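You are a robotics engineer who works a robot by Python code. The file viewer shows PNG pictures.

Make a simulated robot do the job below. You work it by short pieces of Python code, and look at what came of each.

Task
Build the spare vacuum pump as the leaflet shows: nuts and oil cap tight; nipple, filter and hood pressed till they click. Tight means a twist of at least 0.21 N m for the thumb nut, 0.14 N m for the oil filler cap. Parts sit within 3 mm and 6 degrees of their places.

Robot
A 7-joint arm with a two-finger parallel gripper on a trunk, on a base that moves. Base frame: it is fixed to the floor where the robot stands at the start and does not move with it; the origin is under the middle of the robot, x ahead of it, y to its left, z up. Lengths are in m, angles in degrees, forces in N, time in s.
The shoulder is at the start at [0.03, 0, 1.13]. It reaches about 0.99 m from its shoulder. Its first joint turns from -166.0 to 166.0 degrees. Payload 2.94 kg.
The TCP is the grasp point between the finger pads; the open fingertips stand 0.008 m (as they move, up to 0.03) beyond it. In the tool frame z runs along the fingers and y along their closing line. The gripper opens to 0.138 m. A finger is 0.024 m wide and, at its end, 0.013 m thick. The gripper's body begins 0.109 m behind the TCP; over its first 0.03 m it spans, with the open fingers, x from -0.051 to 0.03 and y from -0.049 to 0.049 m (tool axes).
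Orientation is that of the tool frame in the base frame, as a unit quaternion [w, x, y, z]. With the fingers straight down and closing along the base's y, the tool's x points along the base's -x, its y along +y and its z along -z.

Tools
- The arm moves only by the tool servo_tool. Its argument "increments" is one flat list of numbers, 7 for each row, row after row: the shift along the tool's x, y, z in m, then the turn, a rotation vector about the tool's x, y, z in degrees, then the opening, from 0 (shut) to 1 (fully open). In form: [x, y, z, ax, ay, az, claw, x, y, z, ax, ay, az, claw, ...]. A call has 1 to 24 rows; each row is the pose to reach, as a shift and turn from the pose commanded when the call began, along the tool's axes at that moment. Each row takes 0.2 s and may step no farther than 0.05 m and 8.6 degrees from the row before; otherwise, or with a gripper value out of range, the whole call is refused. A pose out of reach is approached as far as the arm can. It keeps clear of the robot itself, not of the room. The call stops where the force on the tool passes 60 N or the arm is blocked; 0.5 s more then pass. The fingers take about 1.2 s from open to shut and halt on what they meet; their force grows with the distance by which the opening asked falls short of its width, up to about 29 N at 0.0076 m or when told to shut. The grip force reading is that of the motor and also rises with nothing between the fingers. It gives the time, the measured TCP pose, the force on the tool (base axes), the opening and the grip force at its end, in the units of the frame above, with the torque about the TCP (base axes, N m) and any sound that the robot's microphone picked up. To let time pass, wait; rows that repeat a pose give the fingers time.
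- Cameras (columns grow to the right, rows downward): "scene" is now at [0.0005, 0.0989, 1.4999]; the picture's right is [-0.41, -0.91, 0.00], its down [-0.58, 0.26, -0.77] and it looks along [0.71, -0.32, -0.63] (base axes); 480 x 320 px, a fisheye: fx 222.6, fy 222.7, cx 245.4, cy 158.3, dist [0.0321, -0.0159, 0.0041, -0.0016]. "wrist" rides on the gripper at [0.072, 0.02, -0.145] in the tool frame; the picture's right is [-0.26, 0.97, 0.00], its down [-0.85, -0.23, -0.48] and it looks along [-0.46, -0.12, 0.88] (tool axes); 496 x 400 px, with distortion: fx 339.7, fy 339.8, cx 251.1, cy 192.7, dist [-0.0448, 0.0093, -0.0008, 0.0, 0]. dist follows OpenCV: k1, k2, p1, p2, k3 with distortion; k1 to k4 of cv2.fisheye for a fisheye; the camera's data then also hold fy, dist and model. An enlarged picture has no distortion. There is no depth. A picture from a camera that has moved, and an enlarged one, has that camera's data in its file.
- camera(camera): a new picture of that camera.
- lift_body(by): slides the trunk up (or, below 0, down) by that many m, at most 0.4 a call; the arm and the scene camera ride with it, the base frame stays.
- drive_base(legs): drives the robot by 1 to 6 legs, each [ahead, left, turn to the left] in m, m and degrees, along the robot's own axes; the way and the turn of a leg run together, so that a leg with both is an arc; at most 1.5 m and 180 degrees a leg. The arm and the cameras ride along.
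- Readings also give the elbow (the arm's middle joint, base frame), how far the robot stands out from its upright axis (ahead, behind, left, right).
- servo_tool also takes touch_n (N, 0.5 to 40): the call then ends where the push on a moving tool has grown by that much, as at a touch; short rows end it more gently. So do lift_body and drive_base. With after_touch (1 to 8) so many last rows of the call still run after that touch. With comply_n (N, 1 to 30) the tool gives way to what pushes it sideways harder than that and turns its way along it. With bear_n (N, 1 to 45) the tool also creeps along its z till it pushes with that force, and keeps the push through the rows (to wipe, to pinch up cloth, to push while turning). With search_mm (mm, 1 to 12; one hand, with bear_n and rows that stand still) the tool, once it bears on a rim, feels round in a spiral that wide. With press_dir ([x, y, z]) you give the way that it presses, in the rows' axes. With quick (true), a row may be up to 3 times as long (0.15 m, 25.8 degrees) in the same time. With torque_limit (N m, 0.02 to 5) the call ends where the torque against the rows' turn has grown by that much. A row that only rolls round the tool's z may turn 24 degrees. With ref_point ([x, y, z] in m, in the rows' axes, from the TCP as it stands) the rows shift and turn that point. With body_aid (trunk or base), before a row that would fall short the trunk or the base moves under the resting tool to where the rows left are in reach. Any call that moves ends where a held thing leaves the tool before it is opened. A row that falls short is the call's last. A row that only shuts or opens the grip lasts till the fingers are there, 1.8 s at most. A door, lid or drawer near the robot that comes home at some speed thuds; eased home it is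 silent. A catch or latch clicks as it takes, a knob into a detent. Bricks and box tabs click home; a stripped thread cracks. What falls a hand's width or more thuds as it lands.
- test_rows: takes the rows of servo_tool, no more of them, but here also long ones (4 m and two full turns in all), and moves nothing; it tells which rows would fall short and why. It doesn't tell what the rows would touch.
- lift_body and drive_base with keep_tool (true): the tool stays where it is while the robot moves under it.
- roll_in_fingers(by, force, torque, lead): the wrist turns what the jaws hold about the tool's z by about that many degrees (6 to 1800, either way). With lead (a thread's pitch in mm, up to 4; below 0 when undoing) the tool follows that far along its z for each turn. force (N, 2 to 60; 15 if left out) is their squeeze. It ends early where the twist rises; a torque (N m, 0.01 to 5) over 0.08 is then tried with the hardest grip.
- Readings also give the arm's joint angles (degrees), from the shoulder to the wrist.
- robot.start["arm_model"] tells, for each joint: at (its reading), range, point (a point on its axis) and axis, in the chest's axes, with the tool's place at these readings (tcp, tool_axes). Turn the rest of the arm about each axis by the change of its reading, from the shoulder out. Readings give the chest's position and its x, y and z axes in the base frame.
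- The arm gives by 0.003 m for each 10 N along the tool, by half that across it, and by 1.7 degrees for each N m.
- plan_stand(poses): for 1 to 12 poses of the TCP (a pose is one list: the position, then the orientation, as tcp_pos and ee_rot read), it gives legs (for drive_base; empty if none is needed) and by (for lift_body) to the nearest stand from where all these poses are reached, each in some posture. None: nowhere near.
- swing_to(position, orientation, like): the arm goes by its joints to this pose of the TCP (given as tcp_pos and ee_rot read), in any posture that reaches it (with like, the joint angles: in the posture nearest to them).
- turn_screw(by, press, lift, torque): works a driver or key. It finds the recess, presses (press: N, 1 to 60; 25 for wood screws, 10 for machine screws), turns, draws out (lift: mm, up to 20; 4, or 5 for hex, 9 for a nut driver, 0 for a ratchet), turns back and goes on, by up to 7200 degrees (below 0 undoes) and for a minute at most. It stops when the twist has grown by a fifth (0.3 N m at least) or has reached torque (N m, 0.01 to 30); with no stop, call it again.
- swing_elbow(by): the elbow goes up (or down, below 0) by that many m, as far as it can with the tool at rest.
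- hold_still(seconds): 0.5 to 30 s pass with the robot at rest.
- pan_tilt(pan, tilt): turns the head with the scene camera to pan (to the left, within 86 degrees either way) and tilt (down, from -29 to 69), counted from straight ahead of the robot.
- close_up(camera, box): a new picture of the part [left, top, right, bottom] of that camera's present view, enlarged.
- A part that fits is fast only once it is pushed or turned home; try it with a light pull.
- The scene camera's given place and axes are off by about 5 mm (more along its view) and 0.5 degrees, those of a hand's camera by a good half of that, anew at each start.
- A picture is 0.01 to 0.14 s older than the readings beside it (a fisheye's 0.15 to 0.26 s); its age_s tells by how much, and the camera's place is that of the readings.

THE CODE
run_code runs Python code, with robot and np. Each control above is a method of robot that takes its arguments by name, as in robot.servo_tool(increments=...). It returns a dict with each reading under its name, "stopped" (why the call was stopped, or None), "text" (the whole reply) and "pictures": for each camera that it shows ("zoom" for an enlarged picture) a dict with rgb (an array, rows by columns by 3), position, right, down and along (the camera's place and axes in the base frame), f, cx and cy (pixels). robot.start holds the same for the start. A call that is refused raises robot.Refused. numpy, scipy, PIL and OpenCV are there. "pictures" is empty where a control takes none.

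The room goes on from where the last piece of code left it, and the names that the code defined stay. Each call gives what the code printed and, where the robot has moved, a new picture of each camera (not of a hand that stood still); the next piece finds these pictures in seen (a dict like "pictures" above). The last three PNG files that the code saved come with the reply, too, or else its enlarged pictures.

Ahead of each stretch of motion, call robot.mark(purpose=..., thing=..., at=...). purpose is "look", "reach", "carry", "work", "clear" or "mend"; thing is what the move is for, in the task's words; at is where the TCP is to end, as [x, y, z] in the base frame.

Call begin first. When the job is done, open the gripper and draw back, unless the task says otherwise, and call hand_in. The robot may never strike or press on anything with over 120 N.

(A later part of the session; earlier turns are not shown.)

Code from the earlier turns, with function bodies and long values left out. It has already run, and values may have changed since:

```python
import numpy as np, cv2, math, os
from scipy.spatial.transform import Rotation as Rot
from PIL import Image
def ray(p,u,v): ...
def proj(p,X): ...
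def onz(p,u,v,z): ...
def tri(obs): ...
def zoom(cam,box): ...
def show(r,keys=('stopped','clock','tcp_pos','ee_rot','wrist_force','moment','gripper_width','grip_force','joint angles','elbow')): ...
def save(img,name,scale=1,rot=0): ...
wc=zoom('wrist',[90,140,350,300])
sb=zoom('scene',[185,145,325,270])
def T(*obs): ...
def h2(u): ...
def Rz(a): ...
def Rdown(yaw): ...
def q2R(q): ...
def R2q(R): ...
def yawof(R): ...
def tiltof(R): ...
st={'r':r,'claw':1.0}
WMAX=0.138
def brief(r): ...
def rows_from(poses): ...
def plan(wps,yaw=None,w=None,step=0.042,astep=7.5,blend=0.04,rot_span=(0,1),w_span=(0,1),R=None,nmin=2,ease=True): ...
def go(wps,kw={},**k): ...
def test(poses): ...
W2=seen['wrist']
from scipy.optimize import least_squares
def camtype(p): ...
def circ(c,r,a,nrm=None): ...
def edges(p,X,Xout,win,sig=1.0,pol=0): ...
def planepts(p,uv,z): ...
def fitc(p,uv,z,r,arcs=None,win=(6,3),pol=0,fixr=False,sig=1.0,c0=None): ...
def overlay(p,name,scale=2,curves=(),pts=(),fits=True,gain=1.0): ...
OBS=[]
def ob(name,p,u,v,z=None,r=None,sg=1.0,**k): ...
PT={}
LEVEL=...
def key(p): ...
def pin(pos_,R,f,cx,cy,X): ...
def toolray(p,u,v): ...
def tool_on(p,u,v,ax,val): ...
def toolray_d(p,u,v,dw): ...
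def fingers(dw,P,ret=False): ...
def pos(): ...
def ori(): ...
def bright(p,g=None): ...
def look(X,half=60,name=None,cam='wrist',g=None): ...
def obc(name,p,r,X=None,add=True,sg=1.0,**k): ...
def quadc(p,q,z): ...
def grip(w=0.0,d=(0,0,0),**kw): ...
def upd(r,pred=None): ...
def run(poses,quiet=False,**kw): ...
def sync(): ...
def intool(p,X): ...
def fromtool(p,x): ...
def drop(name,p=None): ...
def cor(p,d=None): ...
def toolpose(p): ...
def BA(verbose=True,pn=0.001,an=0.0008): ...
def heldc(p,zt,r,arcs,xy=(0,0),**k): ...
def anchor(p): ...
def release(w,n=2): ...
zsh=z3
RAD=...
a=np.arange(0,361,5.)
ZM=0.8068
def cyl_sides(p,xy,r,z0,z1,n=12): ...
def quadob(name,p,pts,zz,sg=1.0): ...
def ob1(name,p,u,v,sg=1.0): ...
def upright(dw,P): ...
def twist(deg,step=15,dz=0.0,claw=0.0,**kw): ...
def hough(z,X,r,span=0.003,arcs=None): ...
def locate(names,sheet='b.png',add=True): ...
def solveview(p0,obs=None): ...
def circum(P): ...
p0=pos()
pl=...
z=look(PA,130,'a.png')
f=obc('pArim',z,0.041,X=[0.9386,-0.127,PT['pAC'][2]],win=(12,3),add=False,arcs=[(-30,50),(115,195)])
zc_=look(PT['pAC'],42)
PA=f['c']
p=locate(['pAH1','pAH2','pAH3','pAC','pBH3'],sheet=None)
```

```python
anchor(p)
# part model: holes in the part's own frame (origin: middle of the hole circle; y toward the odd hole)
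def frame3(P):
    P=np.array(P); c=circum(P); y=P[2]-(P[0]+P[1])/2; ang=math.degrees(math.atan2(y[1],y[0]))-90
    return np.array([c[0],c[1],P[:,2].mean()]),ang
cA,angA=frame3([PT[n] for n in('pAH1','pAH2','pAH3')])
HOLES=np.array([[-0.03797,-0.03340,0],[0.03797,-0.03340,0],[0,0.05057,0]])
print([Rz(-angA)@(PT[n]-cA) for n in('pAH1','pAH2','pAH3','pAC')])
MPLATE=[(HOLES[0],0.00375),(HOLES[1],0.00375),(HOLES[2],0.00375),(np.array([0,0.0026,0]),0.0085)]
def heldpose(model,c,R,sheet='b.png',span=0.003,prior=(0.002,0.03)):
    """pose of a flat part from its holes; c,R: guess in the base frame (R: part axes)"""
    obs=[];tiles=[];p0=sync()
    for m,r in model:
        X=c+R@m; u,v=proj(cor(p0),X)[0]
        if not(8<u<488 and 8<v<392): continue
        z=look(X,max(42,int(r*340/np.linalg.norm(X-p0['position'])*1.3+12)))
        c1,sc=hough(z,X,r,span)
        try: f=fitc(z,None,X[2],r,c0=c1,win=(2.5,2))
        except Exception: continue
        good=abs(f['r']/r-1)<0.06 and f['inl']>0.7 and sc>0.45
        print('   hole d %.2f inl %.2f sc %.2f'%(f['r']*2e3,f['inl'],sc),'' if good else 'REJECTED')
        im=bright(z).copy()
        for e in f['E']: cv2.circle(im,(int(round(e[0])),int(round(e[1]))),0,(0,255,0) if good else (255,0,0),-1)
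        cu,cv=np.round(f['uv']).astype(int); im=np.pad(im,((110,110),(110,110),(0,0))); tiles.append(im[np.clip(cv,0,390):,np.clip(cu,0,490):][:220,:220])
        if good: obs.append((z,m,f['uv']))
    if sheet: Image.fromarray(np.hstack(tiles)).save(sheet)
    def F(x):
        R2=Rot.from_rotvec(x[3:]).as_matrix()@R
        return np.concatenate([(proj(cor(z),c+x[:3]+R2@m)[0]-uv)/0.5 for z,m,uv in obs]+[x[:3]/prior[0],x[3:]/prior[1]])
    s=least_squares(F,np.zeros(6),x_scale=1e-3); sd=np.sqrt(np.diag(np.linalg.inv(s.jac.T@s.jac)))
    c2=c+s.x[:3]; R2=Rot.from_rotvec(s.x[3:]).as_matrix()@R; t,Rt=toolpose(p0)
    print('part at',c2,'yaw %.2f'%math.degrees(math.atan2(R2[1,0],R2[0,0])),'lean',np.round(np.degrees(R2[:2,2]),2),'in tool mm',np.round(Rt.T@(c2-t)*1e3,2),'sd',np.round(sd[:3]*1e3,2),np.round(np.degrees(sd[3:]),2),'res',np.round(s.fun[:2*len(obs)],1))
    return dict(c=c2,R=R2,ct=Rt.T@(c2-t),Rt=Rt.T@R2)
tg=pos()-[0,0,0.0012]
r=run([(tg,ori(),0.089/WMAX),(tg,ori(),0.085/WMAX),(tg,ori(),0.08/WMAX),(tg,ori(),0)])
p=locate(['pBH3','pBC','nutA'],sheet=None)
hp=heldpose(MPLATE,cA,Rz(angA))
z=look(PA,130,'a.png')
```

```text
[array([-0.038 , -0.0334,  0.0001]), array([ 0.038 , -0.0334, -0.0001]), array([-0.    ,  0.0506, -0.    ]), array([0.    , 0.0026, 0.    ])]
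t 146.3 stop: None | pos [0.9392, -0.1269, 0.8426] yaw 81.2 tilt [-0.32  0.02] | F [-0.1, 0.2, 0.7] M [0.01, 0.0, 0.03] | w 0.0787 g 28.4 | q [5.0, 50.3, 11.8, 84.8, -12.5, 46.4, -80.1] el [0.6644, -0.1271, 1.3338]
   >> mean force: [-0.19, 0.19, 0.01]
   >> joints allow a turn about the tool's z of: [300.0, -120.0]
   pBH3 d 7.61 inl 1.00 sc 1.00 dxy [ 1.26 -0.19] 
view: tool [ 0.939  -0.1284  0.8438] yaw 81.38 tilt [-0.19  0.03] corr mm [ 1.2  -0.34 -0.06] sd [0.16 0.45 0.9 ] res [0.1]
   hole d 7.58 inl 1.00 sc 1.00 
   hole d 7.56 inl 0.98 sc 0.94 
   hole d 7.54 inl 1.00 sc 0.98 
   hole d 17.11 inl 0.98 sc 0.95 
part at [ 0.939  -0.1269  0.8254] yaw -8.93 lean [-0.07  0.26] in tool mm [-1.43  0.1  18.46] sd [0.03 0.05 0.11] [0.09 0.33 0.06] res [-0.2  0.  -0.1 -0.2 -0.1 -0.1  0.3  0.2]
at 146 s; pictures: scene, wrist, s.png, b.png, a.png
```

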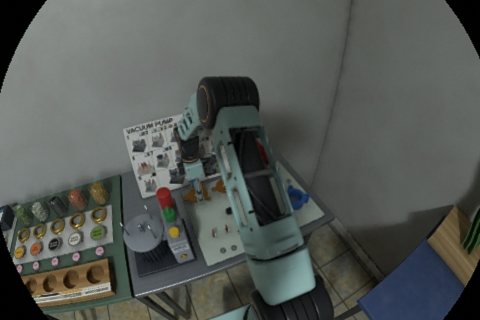

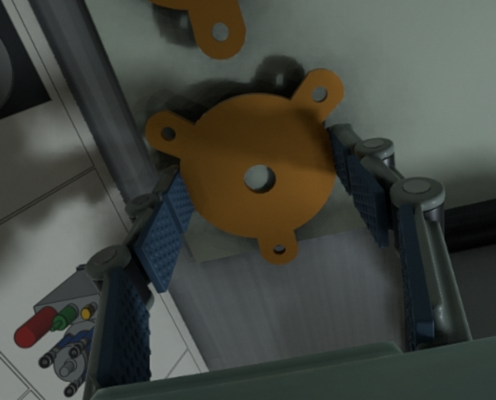

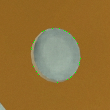

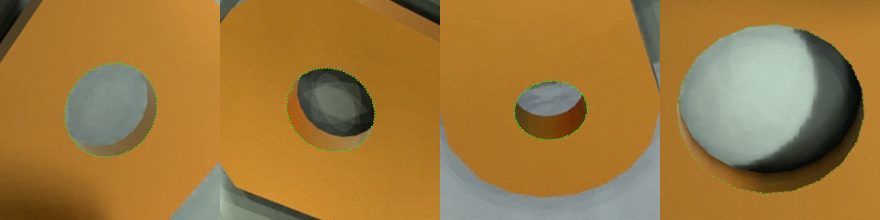

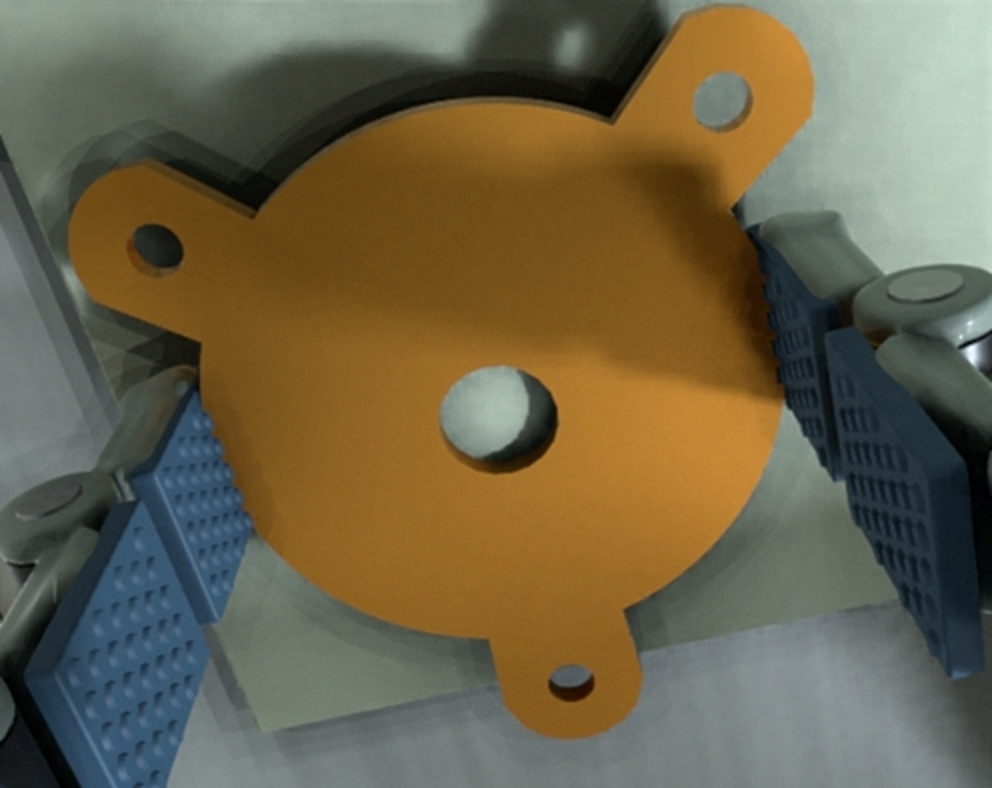

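```python
for n in('pAH1','pAH2','pAH3','pAC'): RAD.pop(n)
cS,angS=frame3([PT[n] for n in('stud1top','stud2top','stud3top')]); print(cS,angS)
def toolfor(hp,c,R):
    Rt=R@hp['Rt'].T; return c-Rt@hp['ct'],Rt
t,Rt=toolfor(hp,cS+[0,0,0.008],Rz(angS)); print(t,yawof(Rt),tiltof(Rt))
st['pose']=(np.array([0.9387,-0.1283,0.843]),toolpose(p)[1]); p0=pos()
robot.mark(purpose='carry',thing='first brown plate',at=list(t))
r=go([[p0[0],p0[1],1.07],[t[0],t[1],1.065],t],yaw=yawof(Rt),blend=[0.045,0.025])
z=look(t-[0,0,0.02],135,'a.png')
t_,R_=toolpose(z)
hp=heldpose(MPLATE,t_+R_@hp['ct'],R_@hp['Rt'])
```

```text
[0.8076 0.1141 0.9939] -9.429530729226585
[0.8076 0.1126 1.0204] 80.88007183004858 [-0.2565  0.2872]
t 149.7 stop: None | pos [0.8083, 0.1134, 1.018] yaw 80.7 tilt [ 0.07 -0.09] | F [-0.3, 0.0, -2.3] M [-0.02, -0.01, 0.01] | w 0.0787 g 28.5 | q [-13.5, 21.2, 21.9, 103.7, -9.3, 56.9, -51.6] el [0.5353, -0.0305, 1.4544]
   >> joints allow a turn about the tool's z of: [240.0, -160.0]
   hole d 7.50 inl 0.99 sc 1.00 
   hole d 7.53 inl 0.99 sc 0.98 
   hole d 7.48 inl 1.00 sc 1.00 
   hole d 17.02 inl 0.99 sc 1.00 
part at [0.8091 0.1144 1.001 ] yaw -9.52 lean [-0.29  0.29] in tool mm [-1.41  0.09 18.41] sd [0.03 0.05 0.11] [0.09 0.33 0.06] res [ 0.  -0.4  0.3 -0.1 -0.1 -0.2 -0.3  0.7]
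at 150 s; pictures: scene, wrist, a.png, b.png
```

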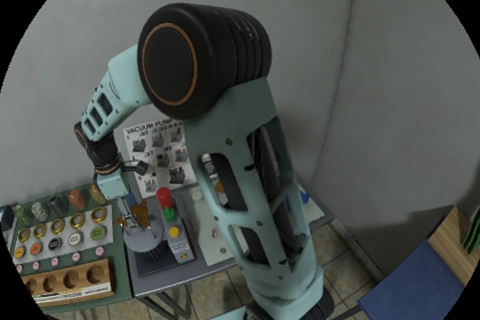

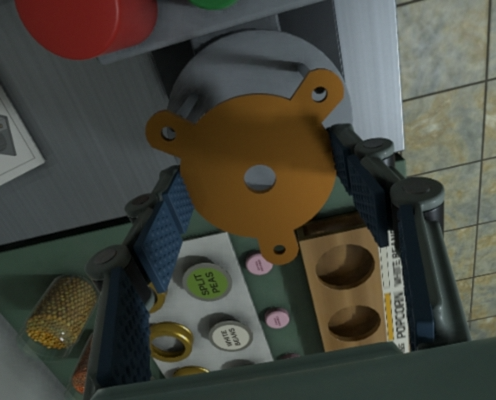

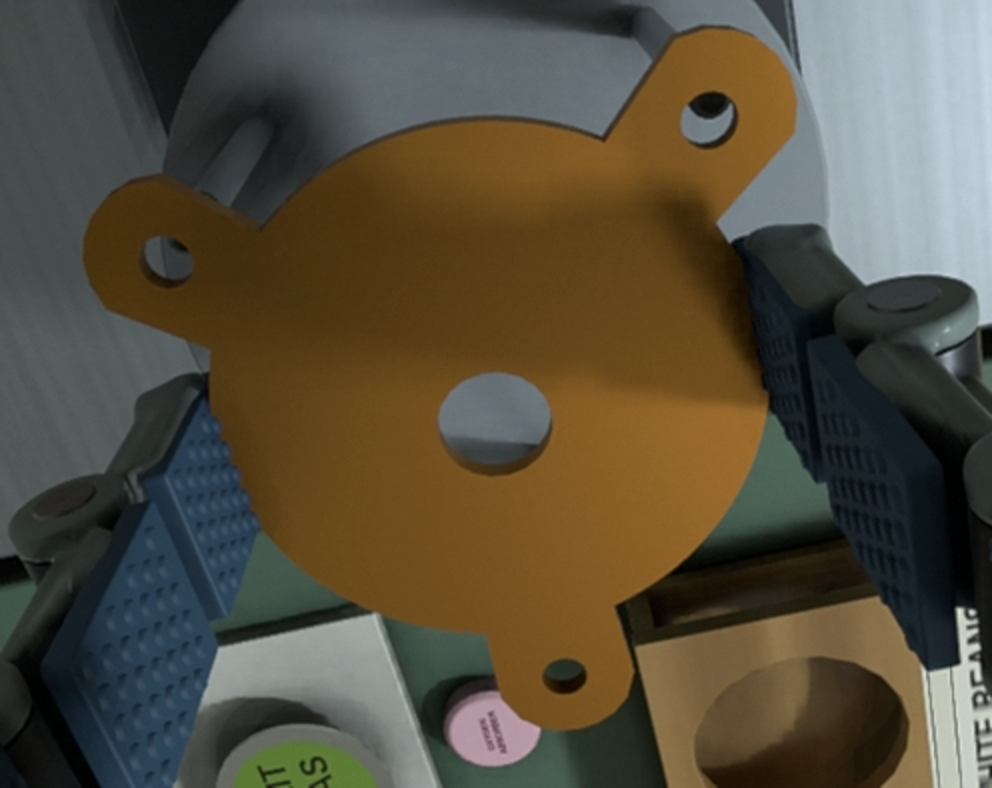

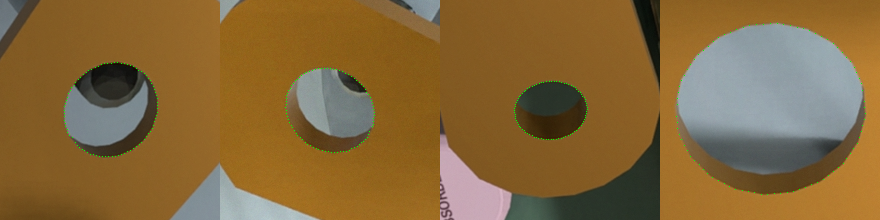

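```python
def crop(p,X,half=60,scale=4,curves=(),gamma=0.6):
    pc=cor(p); u,v=proj(pc,X)[0]; l,t=int(round(u))-half,int(round(v))-half
    im=np.pad(p['rgb'],((200,200),(200,200),(0,0)))[t+200:t+200+2*half,l+200:l+200+2*half]
    im=(im/max(1,np.percentile(im,99.5))).clip(0,1)**gamma*255
    im=cv2.resize(im.astype(np.uint8),None,fx=scale,fy=scale,interpolation=cv2.INTER_CUBIC)
    cols=[(255,255,0),(0,255,255),(255,0,255),(0,255,0)]
    for i,cv in enumerate(curves):
        uv=np.round(((proj(pc,cv)-[l,t]+0.5)*scale-0.5)*16).astype(np.int32); cv2.polylines(im,[uv],False,cols[i%4],1,cv2.LINE_AA,4)
    return im,(l,t,scale)
def studview(names=('stud1top','stud2top')):
    zs=[look(PT[n],42) for n in names]
    return zs
def studsheet(zs,names=('stud1top','stud2top'),name='a.png'):
    ims=[crop(z,PT[n],curves=[circ(PT[n],0.00198,a),circ(PT[n]-[0,0,0.0015],0.003,a)])[0] for z,n in zip(zs,names)]
    save(np.hstack(ims),name)
zs=studview(); studsheet(zs)
```

```text
at 150 s; pictures: a.png
```

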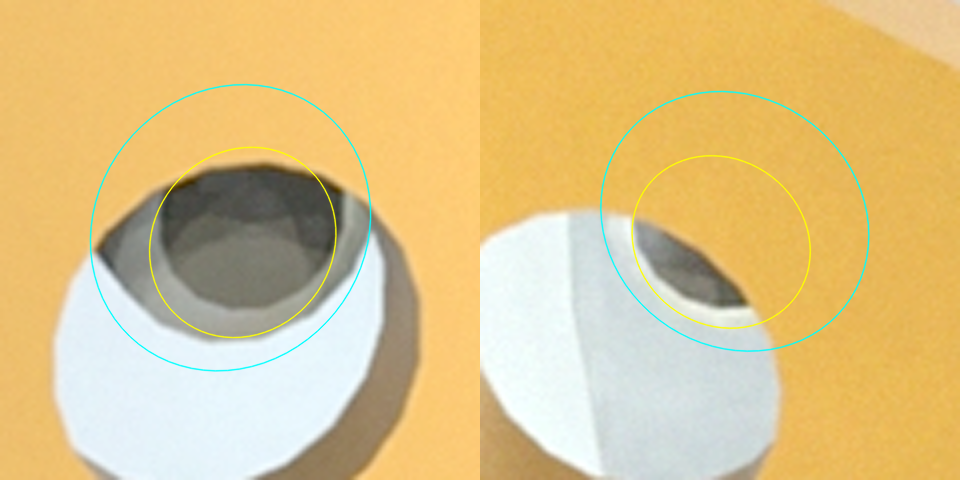

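```python
def clickfit(name,z,pts,r,lt,zoff=0,sg=1.5,xoff=0):
    l,t,s=lt; uv=[((u-xoff+0.5)/s-0.5+l,(v+0.5)/s-0.5+t) for u,v in pts]; X=PT[name]
    Q=planepts(z,uv,X[2]+zoff)[:,:2]
    s_=least_squares(lambda x:np.linalg.norm(Q-x,axis=1)-r,X[:2],x_scale=1e-3); c=np.array([*s_.x,X[2]])
    print(name,np.round((c-X)*1e3,2),np.round(s_.fun*1e3,2)); OBS.append(dict(n=name,p=z,uv=proj(cor(z),c)[0],sg=sg))
clickfit('stud1top',zs[0],[(160,220),(163,255),(190,291),(233,309),(283,304),(322,275),(344,225),(345,200)],0.00198,crop(zs[0],PT['stud1top'])[1])
clickfit('stud2top',zs[1],[(633,225),(645,262),(680,296),(720,308),(745,306)],0.00198,crop(zs[1],PT['stud2top'])[1],xoff=480,sg=2.5)
solveview(z)
t_,R_=toolpose(z); c=t_+R_@hp['ct']; Rp=R_@hp['Rt']
print('holes - studs mm',[np.round((c+Rp@h-PT[n])*1e3,2) for h,n in zip(HOLES,('stud1top','stud2top','stud3top'))])
studsheet(zs)
```

```text
stud1top [-0.38 -0.42  0.  ] [-0.01  0.03 -0.02 -0.03  0.02  0.03 -0.01 -0.02]
stud2top [-0.21 -0.39  0.  ] [-0.03  0.01  0.03 -0.   -0.03]
view: tool [0.8092 0.1134 1.0191] yaw 80.77 tilt [0.12 0.01] corr mm [-0.11  0.36  0.53] sd [0.16 0.18 0.35] res [0.2 0.3]
holes - studs mm [array([1.85, 0.67, 6.85]), array([1.75, 0.78, 6.96]), array([1.94, 0.7 , 6.56])]
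at 150 s; pictures: a.png
```

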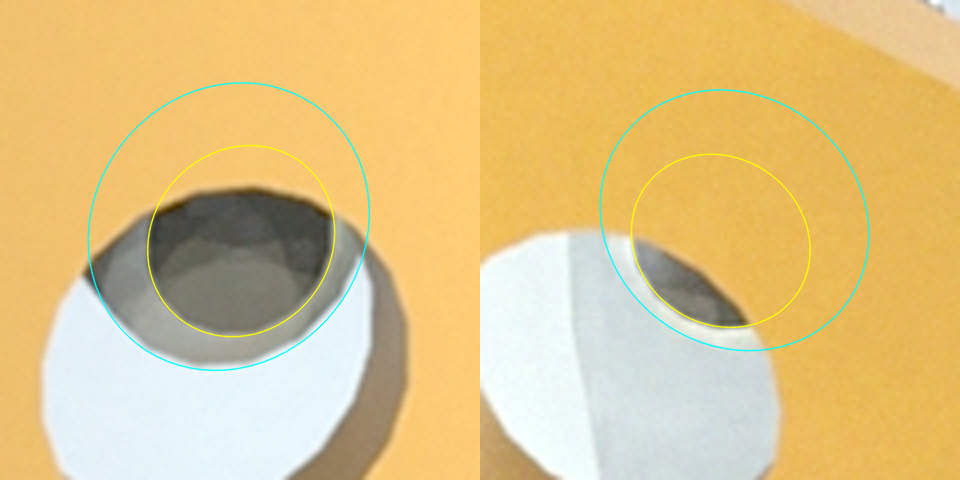

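```python
anchor(z); d=(cS-c)*[1,1,0]
r=run([(pos()+d*0.6-[0,0,0.0008],ori(),0),(pos()+d-[0,0,0.0016],ori(),0)])
zs=studview(); studsheet(zs)
```

```text
t 150.5 stop: None | pos [0.8068, 0.1135, 1.0175] yaw 80.7 tilt [ 0.07 -0.09] | F [-0.3, 0.9, -1.7] M [-0.02, 0.01, -0.02] | w 0.0787 g 28.2 | q [-13.5, 21.0, 21.9, 104.0, -9.3, 56.6, -51.6] el [0.5328, -0.0339, 1.4532]
   >> joints allow a turn about the tool's z of: [240.0, -160.0]
at 151 s; pictures: scene, wrist, a.png
```

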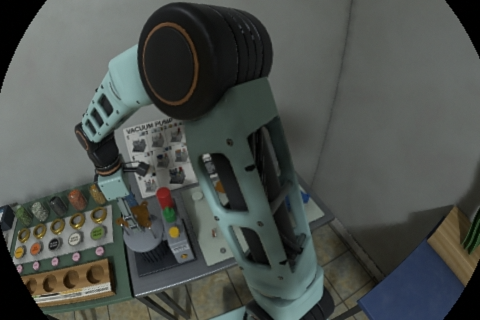

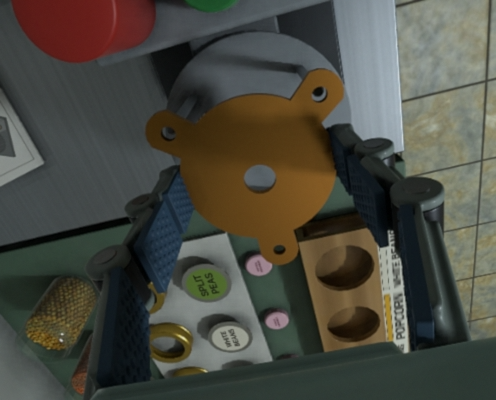

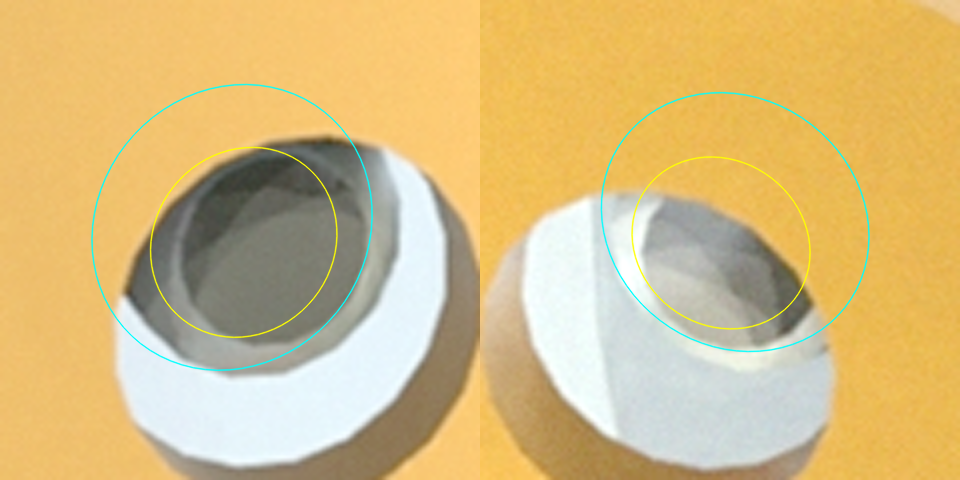

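```python
clickfit('stud1top',zs[0],[(182,250),(187,290),(215,328),(255,344),(305,338),(345,306),(367,260),(365,210),(190,205)],0.00198,crop(zs[0],PT['stud1top'])[1])
clickfit('stud2top',zs[1],[(660,202),(643,235),(648,275),(670,310),(710,338),(755,346),(795,335)],0.00198,crop(zs[1],PT['stud2top'])[1],xoff=480,sg=2)
z=zs[0]; solveview(z)
def holeoff(z,hp):
    t_,R_=toolpose(z); c=t_+R_@hp['ct']; Rp=R_@hp['Rt']
    print('holes - studs mm',[np.round((c+Rp@h-PT[n])*1e3,2) for h,n in zip(HOLES,('stud1top','stud2top','stud3top'))]); return c
c=holeoff(z,hp)
```

```text
stud1top [-0.56  0.42  0.  ] [-0.01  0.    0.01  0.01  0.05  0.02  0.03  0.05  0.12]
stud2top [-0.06  0.48  0.  ] [ 0.04  0.08  0.01 -0.04 -0.04  0.02  0.11]
view: tool [0.8079 0.1128 1.0184] yaw 80.80 tilt [0.2  0.05] corr mm [-0.49 -0.45  0.84] sd [0.16 0.17 0.31] res [0.5 0.7]
holes - studs mm [array([ 0.58, -0.01,  6.1 ]), array([0.49, 0.14, 6.32]), array([0.64, 0.05, 5.95])]
at 151 s; pictures: none, as the robot has not moved
```

```python
anchor(z); b=pos()+(cS-c)*[1,1,0]*0.8
robot.mark(purpose='carry',thing='first brown plate',at=[b[0],b[1],0.950])
zz=list(b[2]-np.array([0.001,0.003,0.005,0.008]))+list(np.arange(b[2]-0.013,0.953,-0.005))+[0.951,0.949,0.947]
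poses=[([b[0],b[1],q],ori(),0) for q in zz]; print(len(poses))
r=run(poses,touch_n=3.5)
z=look(pos()-[0,0,0.02],135,'a.png')
```

```text
18
t 154.5 stop: stopped in row 17: the force on the tool changed by as much as was asked; the commanded pose now lies on the row's line, as far along as the tool got | pos [0.8065, 0.112, 0.9529] yaw 80.8 tilt [ 0.07 -0.09] | F [0.2, 0.2, -1.8] M [-0.02, 0.0, 0.01] | w 0.0787 g 28.0 | q [-14.9, 26.7, 20.4, 108.0, -12.3, 47.4, -49.1] el [0.5622, -0.0269, 1.4358]
   >> joints allow a turn about the tool's z of: [280.0, -160.0]
   >> stopped in row 17: the force on the tool changed by as much as was asked; the commanded pose now lies on the row's line, as far along as the tool got
at 154 s; pictures: scene, wrist, a.png
```

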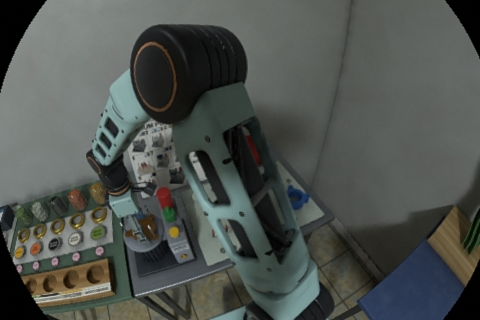

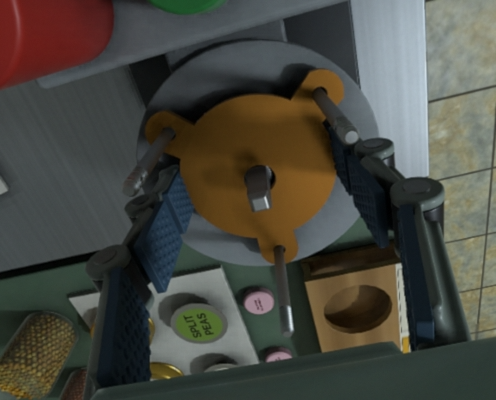

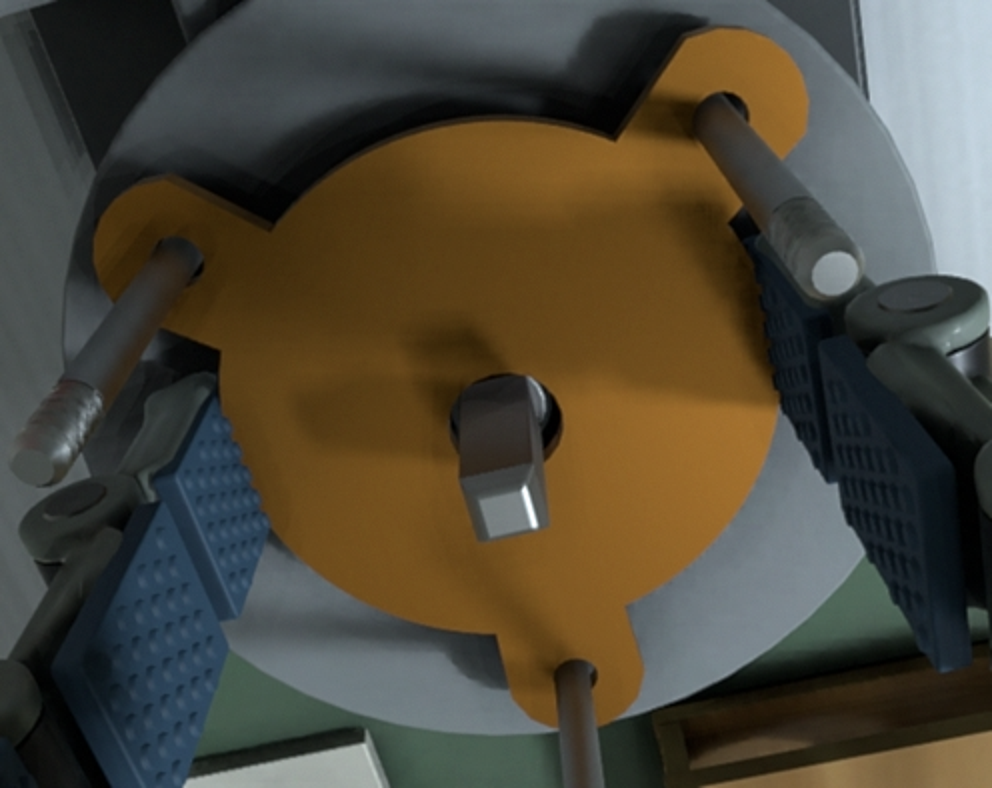

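```python
robot.mark(purpose='clear',thing='first brown plate',at=list(pos()+[0,0,0.08]))
r=grip(0.094)
p=locate(['stud1top','stud2top','stud3top'])
zsh2=look(PT['shaftTop']-[0,0,0.005],42,'a.png',g=2.5)
z=look(pos()-[0,0,0.02],135,'c.png')
```

```text
t 155.0 stop: None | pos [0.8066, 0.112, 0.9529] yaw 80.8 tilt [ 0.07 -0.09] | F [0.0, 0.4, -0.4] M [0.0, 0.01, -0.02] | w 0.0939 g 0.0 | q [-14.9, 26.7, 20.4, 108.0, -12.4, 47.4, -49.1] el [0.5653, -0.0259, 1.4348]
   >> mean force: [-0.22, 0.32, -0.32]
   >> joints allow a turn about the tool's z of: [280.0, -160.0]
   stud1top d 3.99 inl 1.00 sc 1.00 dxy [-0.6  0.4] 
   stud2top d 3.97 inl 0.94 sc 0.74 dxy [-0.23  0.39] 
   stud3top d 3.96 inl 0.99 sc 0.87 dxy [-0.32  0.57] 
view: tool [0.8068 0.1125 0.9524] yaw 80.83 tilt [0.08 0.05] corr mm [-0.6  -0.26  0.37] sd [0.11 0.09 0.07] res [1.  1.2 1.4]
at 155 s; pictures: scene, wrist, b.png, a.png, c.png
```

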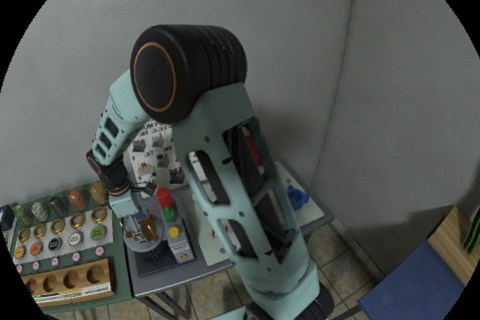

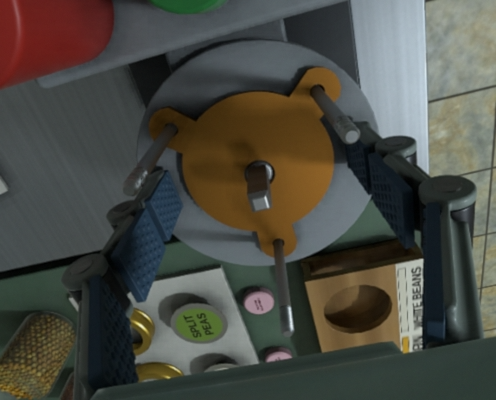

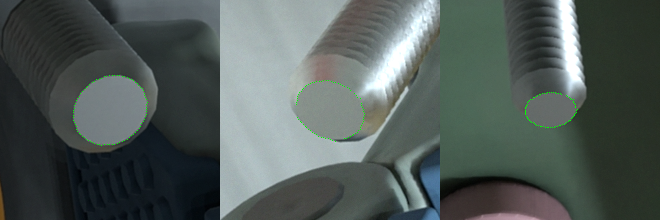

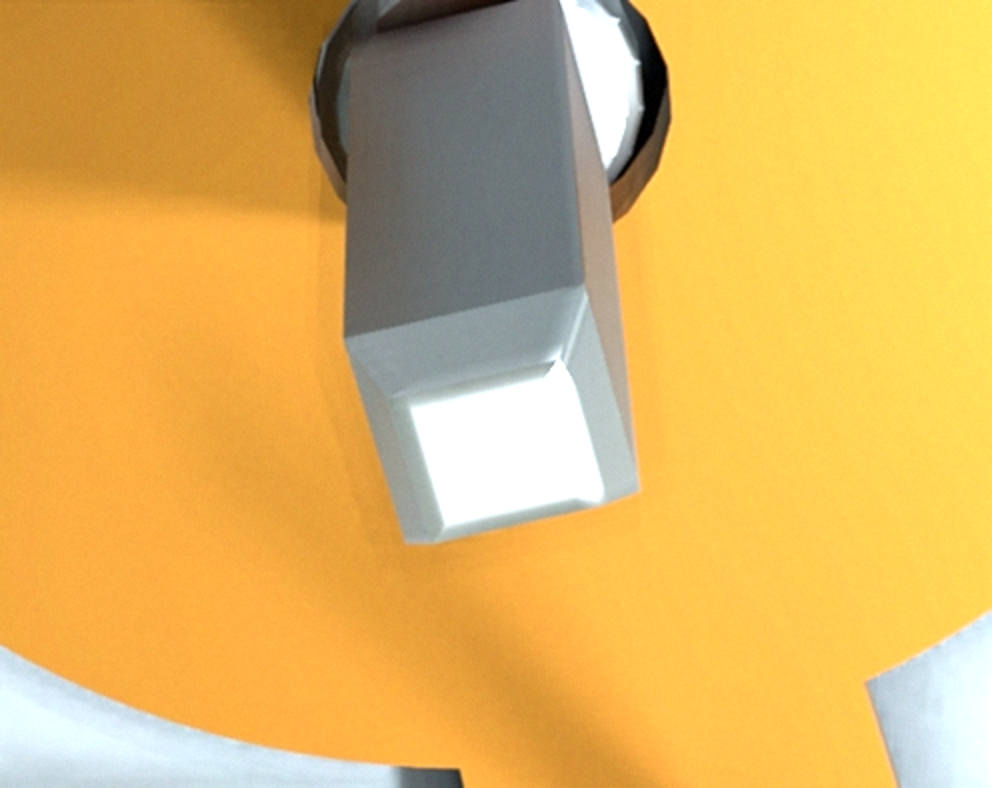

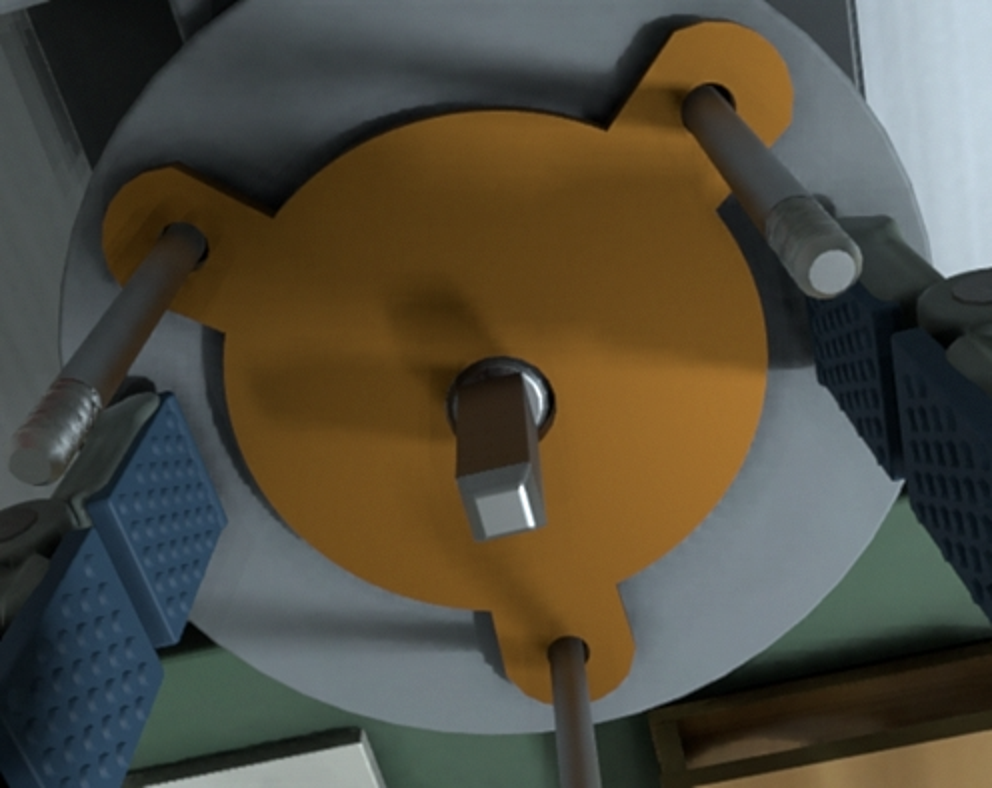

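```python
for n,(u,v),(u2,v2) in zip(('shMM','shMP','shPP','shPM'),[(457,368),(575,335),(582,456),(461,487)],[(584,286),(639,490),(406,542),(344,340)]):
    ob(n,zsh,u,v); ob(n,zsh2,u2,v2)
LEVEL.append(['shMM','shMP','shPP','shPM'])
BA(verbose=['shMM','shMP','shPP','shPM','shaftTop','stud1top','stud2top','stud3top','rotorTop'])
Q=np.array([PT[n] for n in('shMM','shPM','shPP','shMP')]); SH=Q.mean(0)
def sqang(Q):
    E=np.roll(Q,-1,0)-Q; an=np.degrees(np.arctan2(E[:,1],E[:,0])); m=np.degrees(np.angle(np.exp(4j*np.radians(an)).mean()))/4
    return m,np.linalg.norm(E,axis=1)*1e3
print(SH,sqang(Q))
for zz in(0.926,0.927,0.928,0.929): f=obc('pl',z,0.041,X=[0.8076,0.113,zz],win=(8,3),add=False,arcs=[(15,55),(110,150),(235,285)])
zr0=[o['p'] for o in OBS if o['n']=='rotorTop'][-1]
Qr=planepts(zr0,[(h2(u),h2(v)) for u,v in [(437,328),(579,338),(568,446),(428,438)]],PT['rotorTop'][2]); print(Qr.mean(0),sqang(Qr))
f=obc('rotor',zr0,0.0228,X=Qr.mean(0),win=(8,3),add=False)
sl=planepts(zr0,[(h2(u),h2(v)) for u,v in [(481,290),(546,294),(491,156),(560,161),(383,355),(381,405),(628,373),(622,422)]],PT['rotorTop'][2]); print(np.round((sl-Qr.mean(0))@Rz(sqang(Qr)[0])*1e3,2))
```

```text
wrist [-3.66 -0.08  0.52] [ 0.37  0.04 -0.28] sd [0.2  0.39 0.73] [0.04 0.04 0.05] rms 0.75 view noise rms mm 0.59 deg 0.036
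rotorTop   [ 0.8991 -0.483   0.8416] sd [0.9 0.6 1.4] res [0.4 1.6 0.3]
stud1top   [0.7645 0.0875 0.9937] sd [0.3 0.3 0.9] res [0.6 1.5 0.6 0.4 1.4 0.5 0.2 0.5 0.3 0.4 0.3 0.1 0.4 0.1]
shaftTop   [0.8078 0.117  0.9589] sd [0.3 0.3 0.9] res [2.7 1.  0.6 1.  1.5]
stud2top   [0.8396 0.0749 0.994 ] sd [0.3 0.3 0.9] res [0.5 2.2 0.5 0.3 0.2 0.1 0.5 0.1 0.2 0.3 0.4 0.2 0.4 0.3 0.2 0.1 0.6 0.6]
stud3top   [0.8159 0.1641 0.9939] sd [0.4 0.4 0.9] res [0.4 0.3 0.1 0.3]
shMM       [0.8025 0.1133 0.9553] sd [0.3 0.3 0.9] res [3.1 1.6]
shMP       [0.804  0.1228 0.9554] sd [0.3 0.3 0.9] res [0.5 0.4]
shPP       [0.8139 0.1211 0.9555] sd [0.3 0.3 0.9] res [0.8 0.5]
shPM       [0.8123 0.1114 0.9554] sd [0.3 0.3 0.9] res [0.1 0.1]
[0.8082 0.1172 0.9554] (np.float64(-9.744173551010105), array([ 9.987 ,  9.851 , 10.0077,  9.6745]))
pl c [0.8071 0.1134 0.926 ] d 82.53 res 0.05 inl 0.97 dxy mm [-0.55  0.41]
pl c [0.8069 0.113  0.927 ] d 82.04 res 0.04 inl 0.97 dxy mm [-0.71  0.01]
pl c [0.8067 0.1126 0.928 ] d 81.57 res 0.05 inl 0.97 dxy mm [-0.88 -0.41]
pl c [0.8066 0.1122 0.929 ] d 81.08 res 0.06 inl 0.97 dxy mm [-1.03 -0.83]
[ 0.8991 -0.4831  0.8416] (np.float64(-29.819152306538566), array([11.0454, 11.1276, 11.1476, 11.2972]))
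rotor c [ 0.899  -0.4831  0.8416] d 44.94 res 0.23 inl 0.88 dxy mm [-0.06 -0.01]
[[ -9.68  -2.37   0.  ]
 [ -9.71   2.64   0.  ]
 [-22.49  -2.47   0.  ]
 [-22.46   2.7    0.  ]
 [ -2.59  -9.56   0.  ]
 [  2.53  -9.46   0.  ]
 [ -2.36   9.64   0.  ]
 [  2.7    9.63   0.  ]]
at 155 s; pictures: none, as the robot has not moved
```

```python
print('wall foot',[onz(cor(W2),u,v,0) for u,v in[(10,50),(100,188)]])
print('tray',[onz(cor(sb),h2(u),h2(v),0.803) for u,v in[(368,213),(555,155)]])
print('tray top',tri([(cor(sb),h2(558),h2(115)),(cor(wc),h2(155),h2(657))]))
anchor(p); RT=PT['rotorTop']; p0=pos()
pl=plan([[p0[0],p0[1],1.07],[0.89,-0.44,1.03],[RT[0],RT[1],0.90]],yaw=60.2,w=0.062,w_span=(0.2,0.7),rot_span=(0.2,0.9),blend=[0.03,0.07])
print(len(pl)); test(pl)
```

```text
wall foot [array([ 0.5265, -1.1144,  0.    ]), array([ 1.0501, -1.1498,  0.    ])]
tray [array([ 0.9846, -0.3538,  0.803 ]), array([ 0.959 , -0.5133,  0.803 ])]
tray top (array([ 0.9532, -0.5053,  0.8494]), [1.85, 1.85])
21
every row is in reach
at 155 s; pictures: scene, wrist
```

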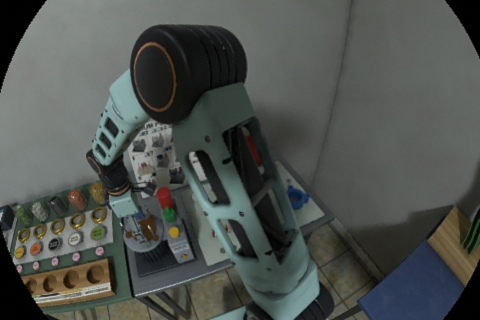

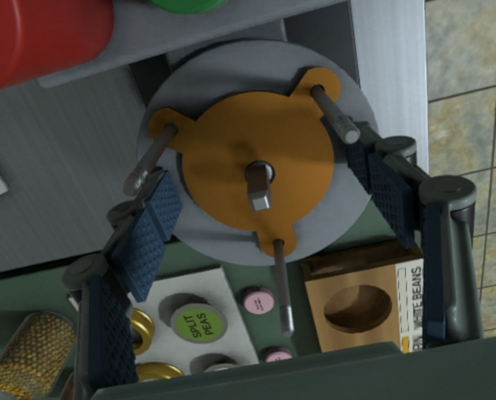

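```python
pl=plan([[p0[0],p0[1],1.07],[0.89,-0.44,1.03],[RT[0],RT[1],0.90]],yaw=60.2,w=0.056,w_span=(0.2,0.7),rot_span=(0.2,0.9),blend=[0.03,0.07])
robot.mark(purpose='reach',thing='rotor',at=[RT[0],RT[1],0.857])
r=run(pl)
p=locate(['coverH1','coverH2','coverH3','washerC','ringH3','pBH1','pBH2'])
z=look(RT,55,'a.png')
```

```text
t 159.6 stop: None | pos [0.8981, -0.484, 0.8993] yaw 60.2 tilt [0.04 0.16] | F [-0.5, -0.1, 0.5] M [-0.02, 0.0, 0.0] | w 0.0563 g 0.0 | q [31.1, 63.1, 4.7, 47.6, -4.5, 69.6, -97.6] el [0.6293, -0.2733, 1.2619]
   >> joints allow a turn about the tool's z of: [290.0, -80.0]
   coverH1 d 7.46 inl 0.83 sc 0.37 dxy [-1.06  2.66] REJECTED
   coverH2 d 7.46 inl 1.00 sc 1.00 dxy [-0.28  0.59] 
   coverH3 d 7.38 inl 0.78 sc 0.46 dxy [ 0.66 -3.79] 
   washerC d 7.12 inl 1.00 sc 1.00 dxy [-0.6   0.27] 
   pBH1 d 7.47 inl 1.00 sc 0.97 dxy [-0.54  0.23] 
   pBH2 d 7.42 inl 1.00 sc 1.00 dxy [-0.37  0.43] 
view: tool [ 0.8983 -0.4835  0.8998] yaw 60.25 tilt [0.01 0.14] corr mm [-0.68  0.02  0.24] sd [0.19 0.25 0.16] res [ 3.2 38.6  0.6  0.6  1.3]
   outlier coverH3
view: tool [ 0.8982 -0.4835  0.8996] yaw 60.24 tilt [0.01 0.16] corr mm [-0.69 -0.13  0.4 ] sd [0.19 0.25 0.15] res [1.8 0.4 1.4 0.3]
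at 160 s; pictures: scene, wrist, b.png, a.png
```

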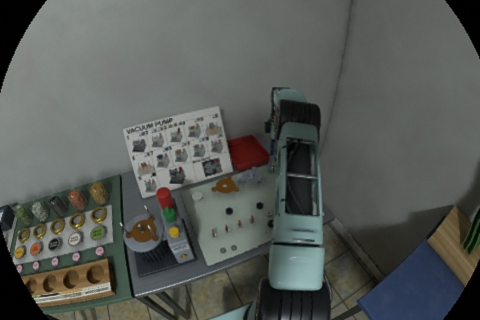

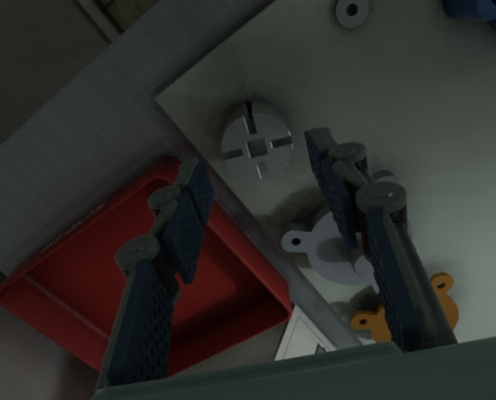

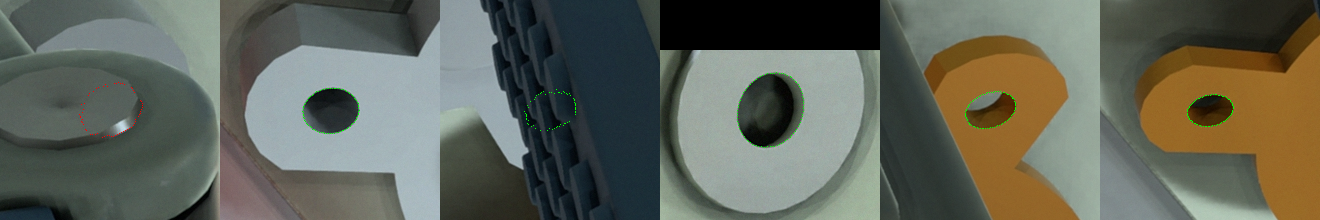

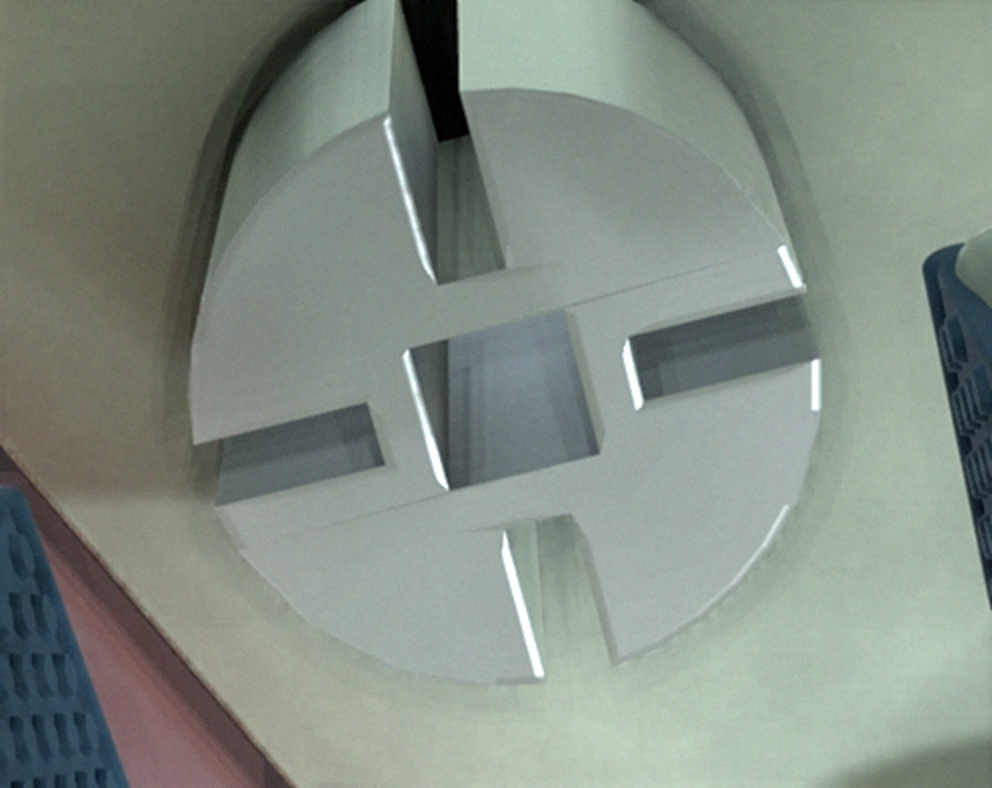

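```python
def seg(a_,b_,n=8,m=0.12): return np.array(a_,float)+np.linspace(m,1-m,n)[:,None]*(np.array(b_,float)-np.array(a_,float))
def fitmodel(pics,curves,c,R,wins=(10,5,3,2),prior=(0.002,0.002,0.002,0.01,0.01,0.05),verbose=True):
    """fit curves (lists of points in the part's frame) to picture edges"""
    if isinstance(pics,dict): pics=[pics]
    x=np.zeros(6); prior=np.array(prior)
    P=lambda x,M:c+x[:3]+M@(Rot.from_rotvec(x[3:]).as_matrix()@R).T
    for w in wins:
        D=[]
        for p in pics:
            pc=cor(p);Ms=[];Es=[];Ns=[];Ws=[]
            for M in curves:
                X=P(x,M); uv=proj(pc,X); t=np.gradient(uv,axis=0); n=np.c_[t[:,1],-t[:,0]]; n/=np.linalg.norm(n,axis=1)[:,None]
                Xo=np.array([onz(pc,*(q+nn*3),zz) for q,nn,zz in zip(uv,n,X[:,2])])
                e,m,ok=edges(p,X,Xo,w,1.0)
                Ms.append(M[ok]);Es.append(e[ok]);Ns.append(n[ok]);Ws.append(m[ok])
            Ws=np.hstack(Ws); D.append((p,pc,np.vstack(Ms),np.vstack(Es),np.vstack(Ns),np.minimum(Ws/np.median(Ws),1.2)))
        F=lambda x:np.concatenate([((proj(pc,P(x,M))-E)*N).sum(1)*Wt/1.0 for p,pc,M,E,N,Wt in D]+[x/prior])
        s=least_squares(F,x,loss='cauchy',f_scale=max(1,w/4),x_scale=1e-3); x=s.x
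    for p,pc,M,E,N,Wt in D: p['_fits']=[dict(E=E,uv=proj(pc,c+x[:3])[0])]
    c2=c+x[:3]; R2=Rot.from_rotvec(x[3:]).as_matrix()@R; t,Rt=toolpose(pics[0]); sd=np.sqrt(np.diag(np.linalg.inv(s.jac.T@s.jac)))
    if verbose: print('part at',c2,'yaw %.2f'%math.degrees(math.atan2(R2[1,0],R2[0,0])),'lean',np.round(np.degrees(R2[:2,2]),2),'in tool mm',np.round(Rt.T@(c2-t)*1e3,2),'sd',np.round(sd[:3]*1e3,2),np.round(np.degrees(sd[3:]),2),'med res %.2f'%np.median(np.abs(s.fun[:-6])))
    return dict(c=c2,R=R2,ct=Rt.T@(c2-t),Rt=Rt.T@R2,curves=[P(x,M) for M in curves])
hs,ws,ri,ro=0.00557,0.00253,0.0096,0.0225
MROT=[]
for k in range(4):
    Rk=Rz(90*k)
    for M in (seg([hs,-hs,0],[hs,hs,0]),seg([ri,ws,0],[ro,ws,0]),seg([ri,-ws,0],[ro,-ws,0]),seg([ri,-ws,0],[ri,ws,0],5,0.25),circ([0,0,0],ro,np.linspace(12,78,10))): MROT.append(M@Rk.T)
hr=fitmodel(z,MROT,PT['rotorTop'],Rz(-29.8),prior=(0.002,0.002,0.002,0.002,0.002,0.05))
overlay(z,'a.png',gain=2.2,curves=hr['curves'])
anchor(p); RT=hr['c']; ya=math.degrees(math.atan2(hr['R'][1,0],hr['R'][0,0]))+90
r=go([[RT[0],RT[1],RT[2]+0.015]],yaw=ya,w=0.054,step=0.02)
p=locate(['coverH2','washerC','pBH1','pBH2','coverH3'],sheet=None)
print(intool(p,RT)*1e3)
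```

```text
part at [ 0.8991 -0.4824  0.8411] yaw -29.99 lean [ 0.01 -0.  ] in tool mm [-1.21 -0.26 58.5 ] sd [0.11 0.11 0.42] [0.11 0.11 0.07] med res 0.30
t 160.8 stop: None | pos [0.8987, -0.4817, 0.8557] yaw 60.2 tilt [-0.06  0.1 ] | F [-0.1, 0.0, 0.2] M [-0.01, 0.0, 0.0] | w 0.0544 g 0.0 | q [31.0, 66.4, 4.7, 48.3, -4.7, 65.6, -97.3] el [0.6379, -0.2788, 1.2413]
   >> joints allow a turn about the tool's z of: [290.0, -80.0]
   coverH2 d 7.43 inl 1.00 sc 1.00 dxy [ 0.86 -0.28] 
   pBH1 d 7.43 inl 0.99 sc 0.99 dxy [ 1.2  -1.25] 
   pBH2 d 7.52 inl 0.71 sc 0.25 dxy [-0.5  -4.78] REJECTED
   coverH3 d 7.54 inl 0.75 sc 0.24 dxy [-2.82  0.3 ] REJECTED
view: tool [ 0.8984 -0.4829  0.8568] yaw 60.07 tilt [0.04 0.09] corr mm [ 0.52 -0.74 -1.65] sd [0.19 0.2  0.32] res [0.4 0.4]
[-0.6748 -0.3474 15.6712]
at 161 s; pictures: scene, wrist, a.png, s.png
```

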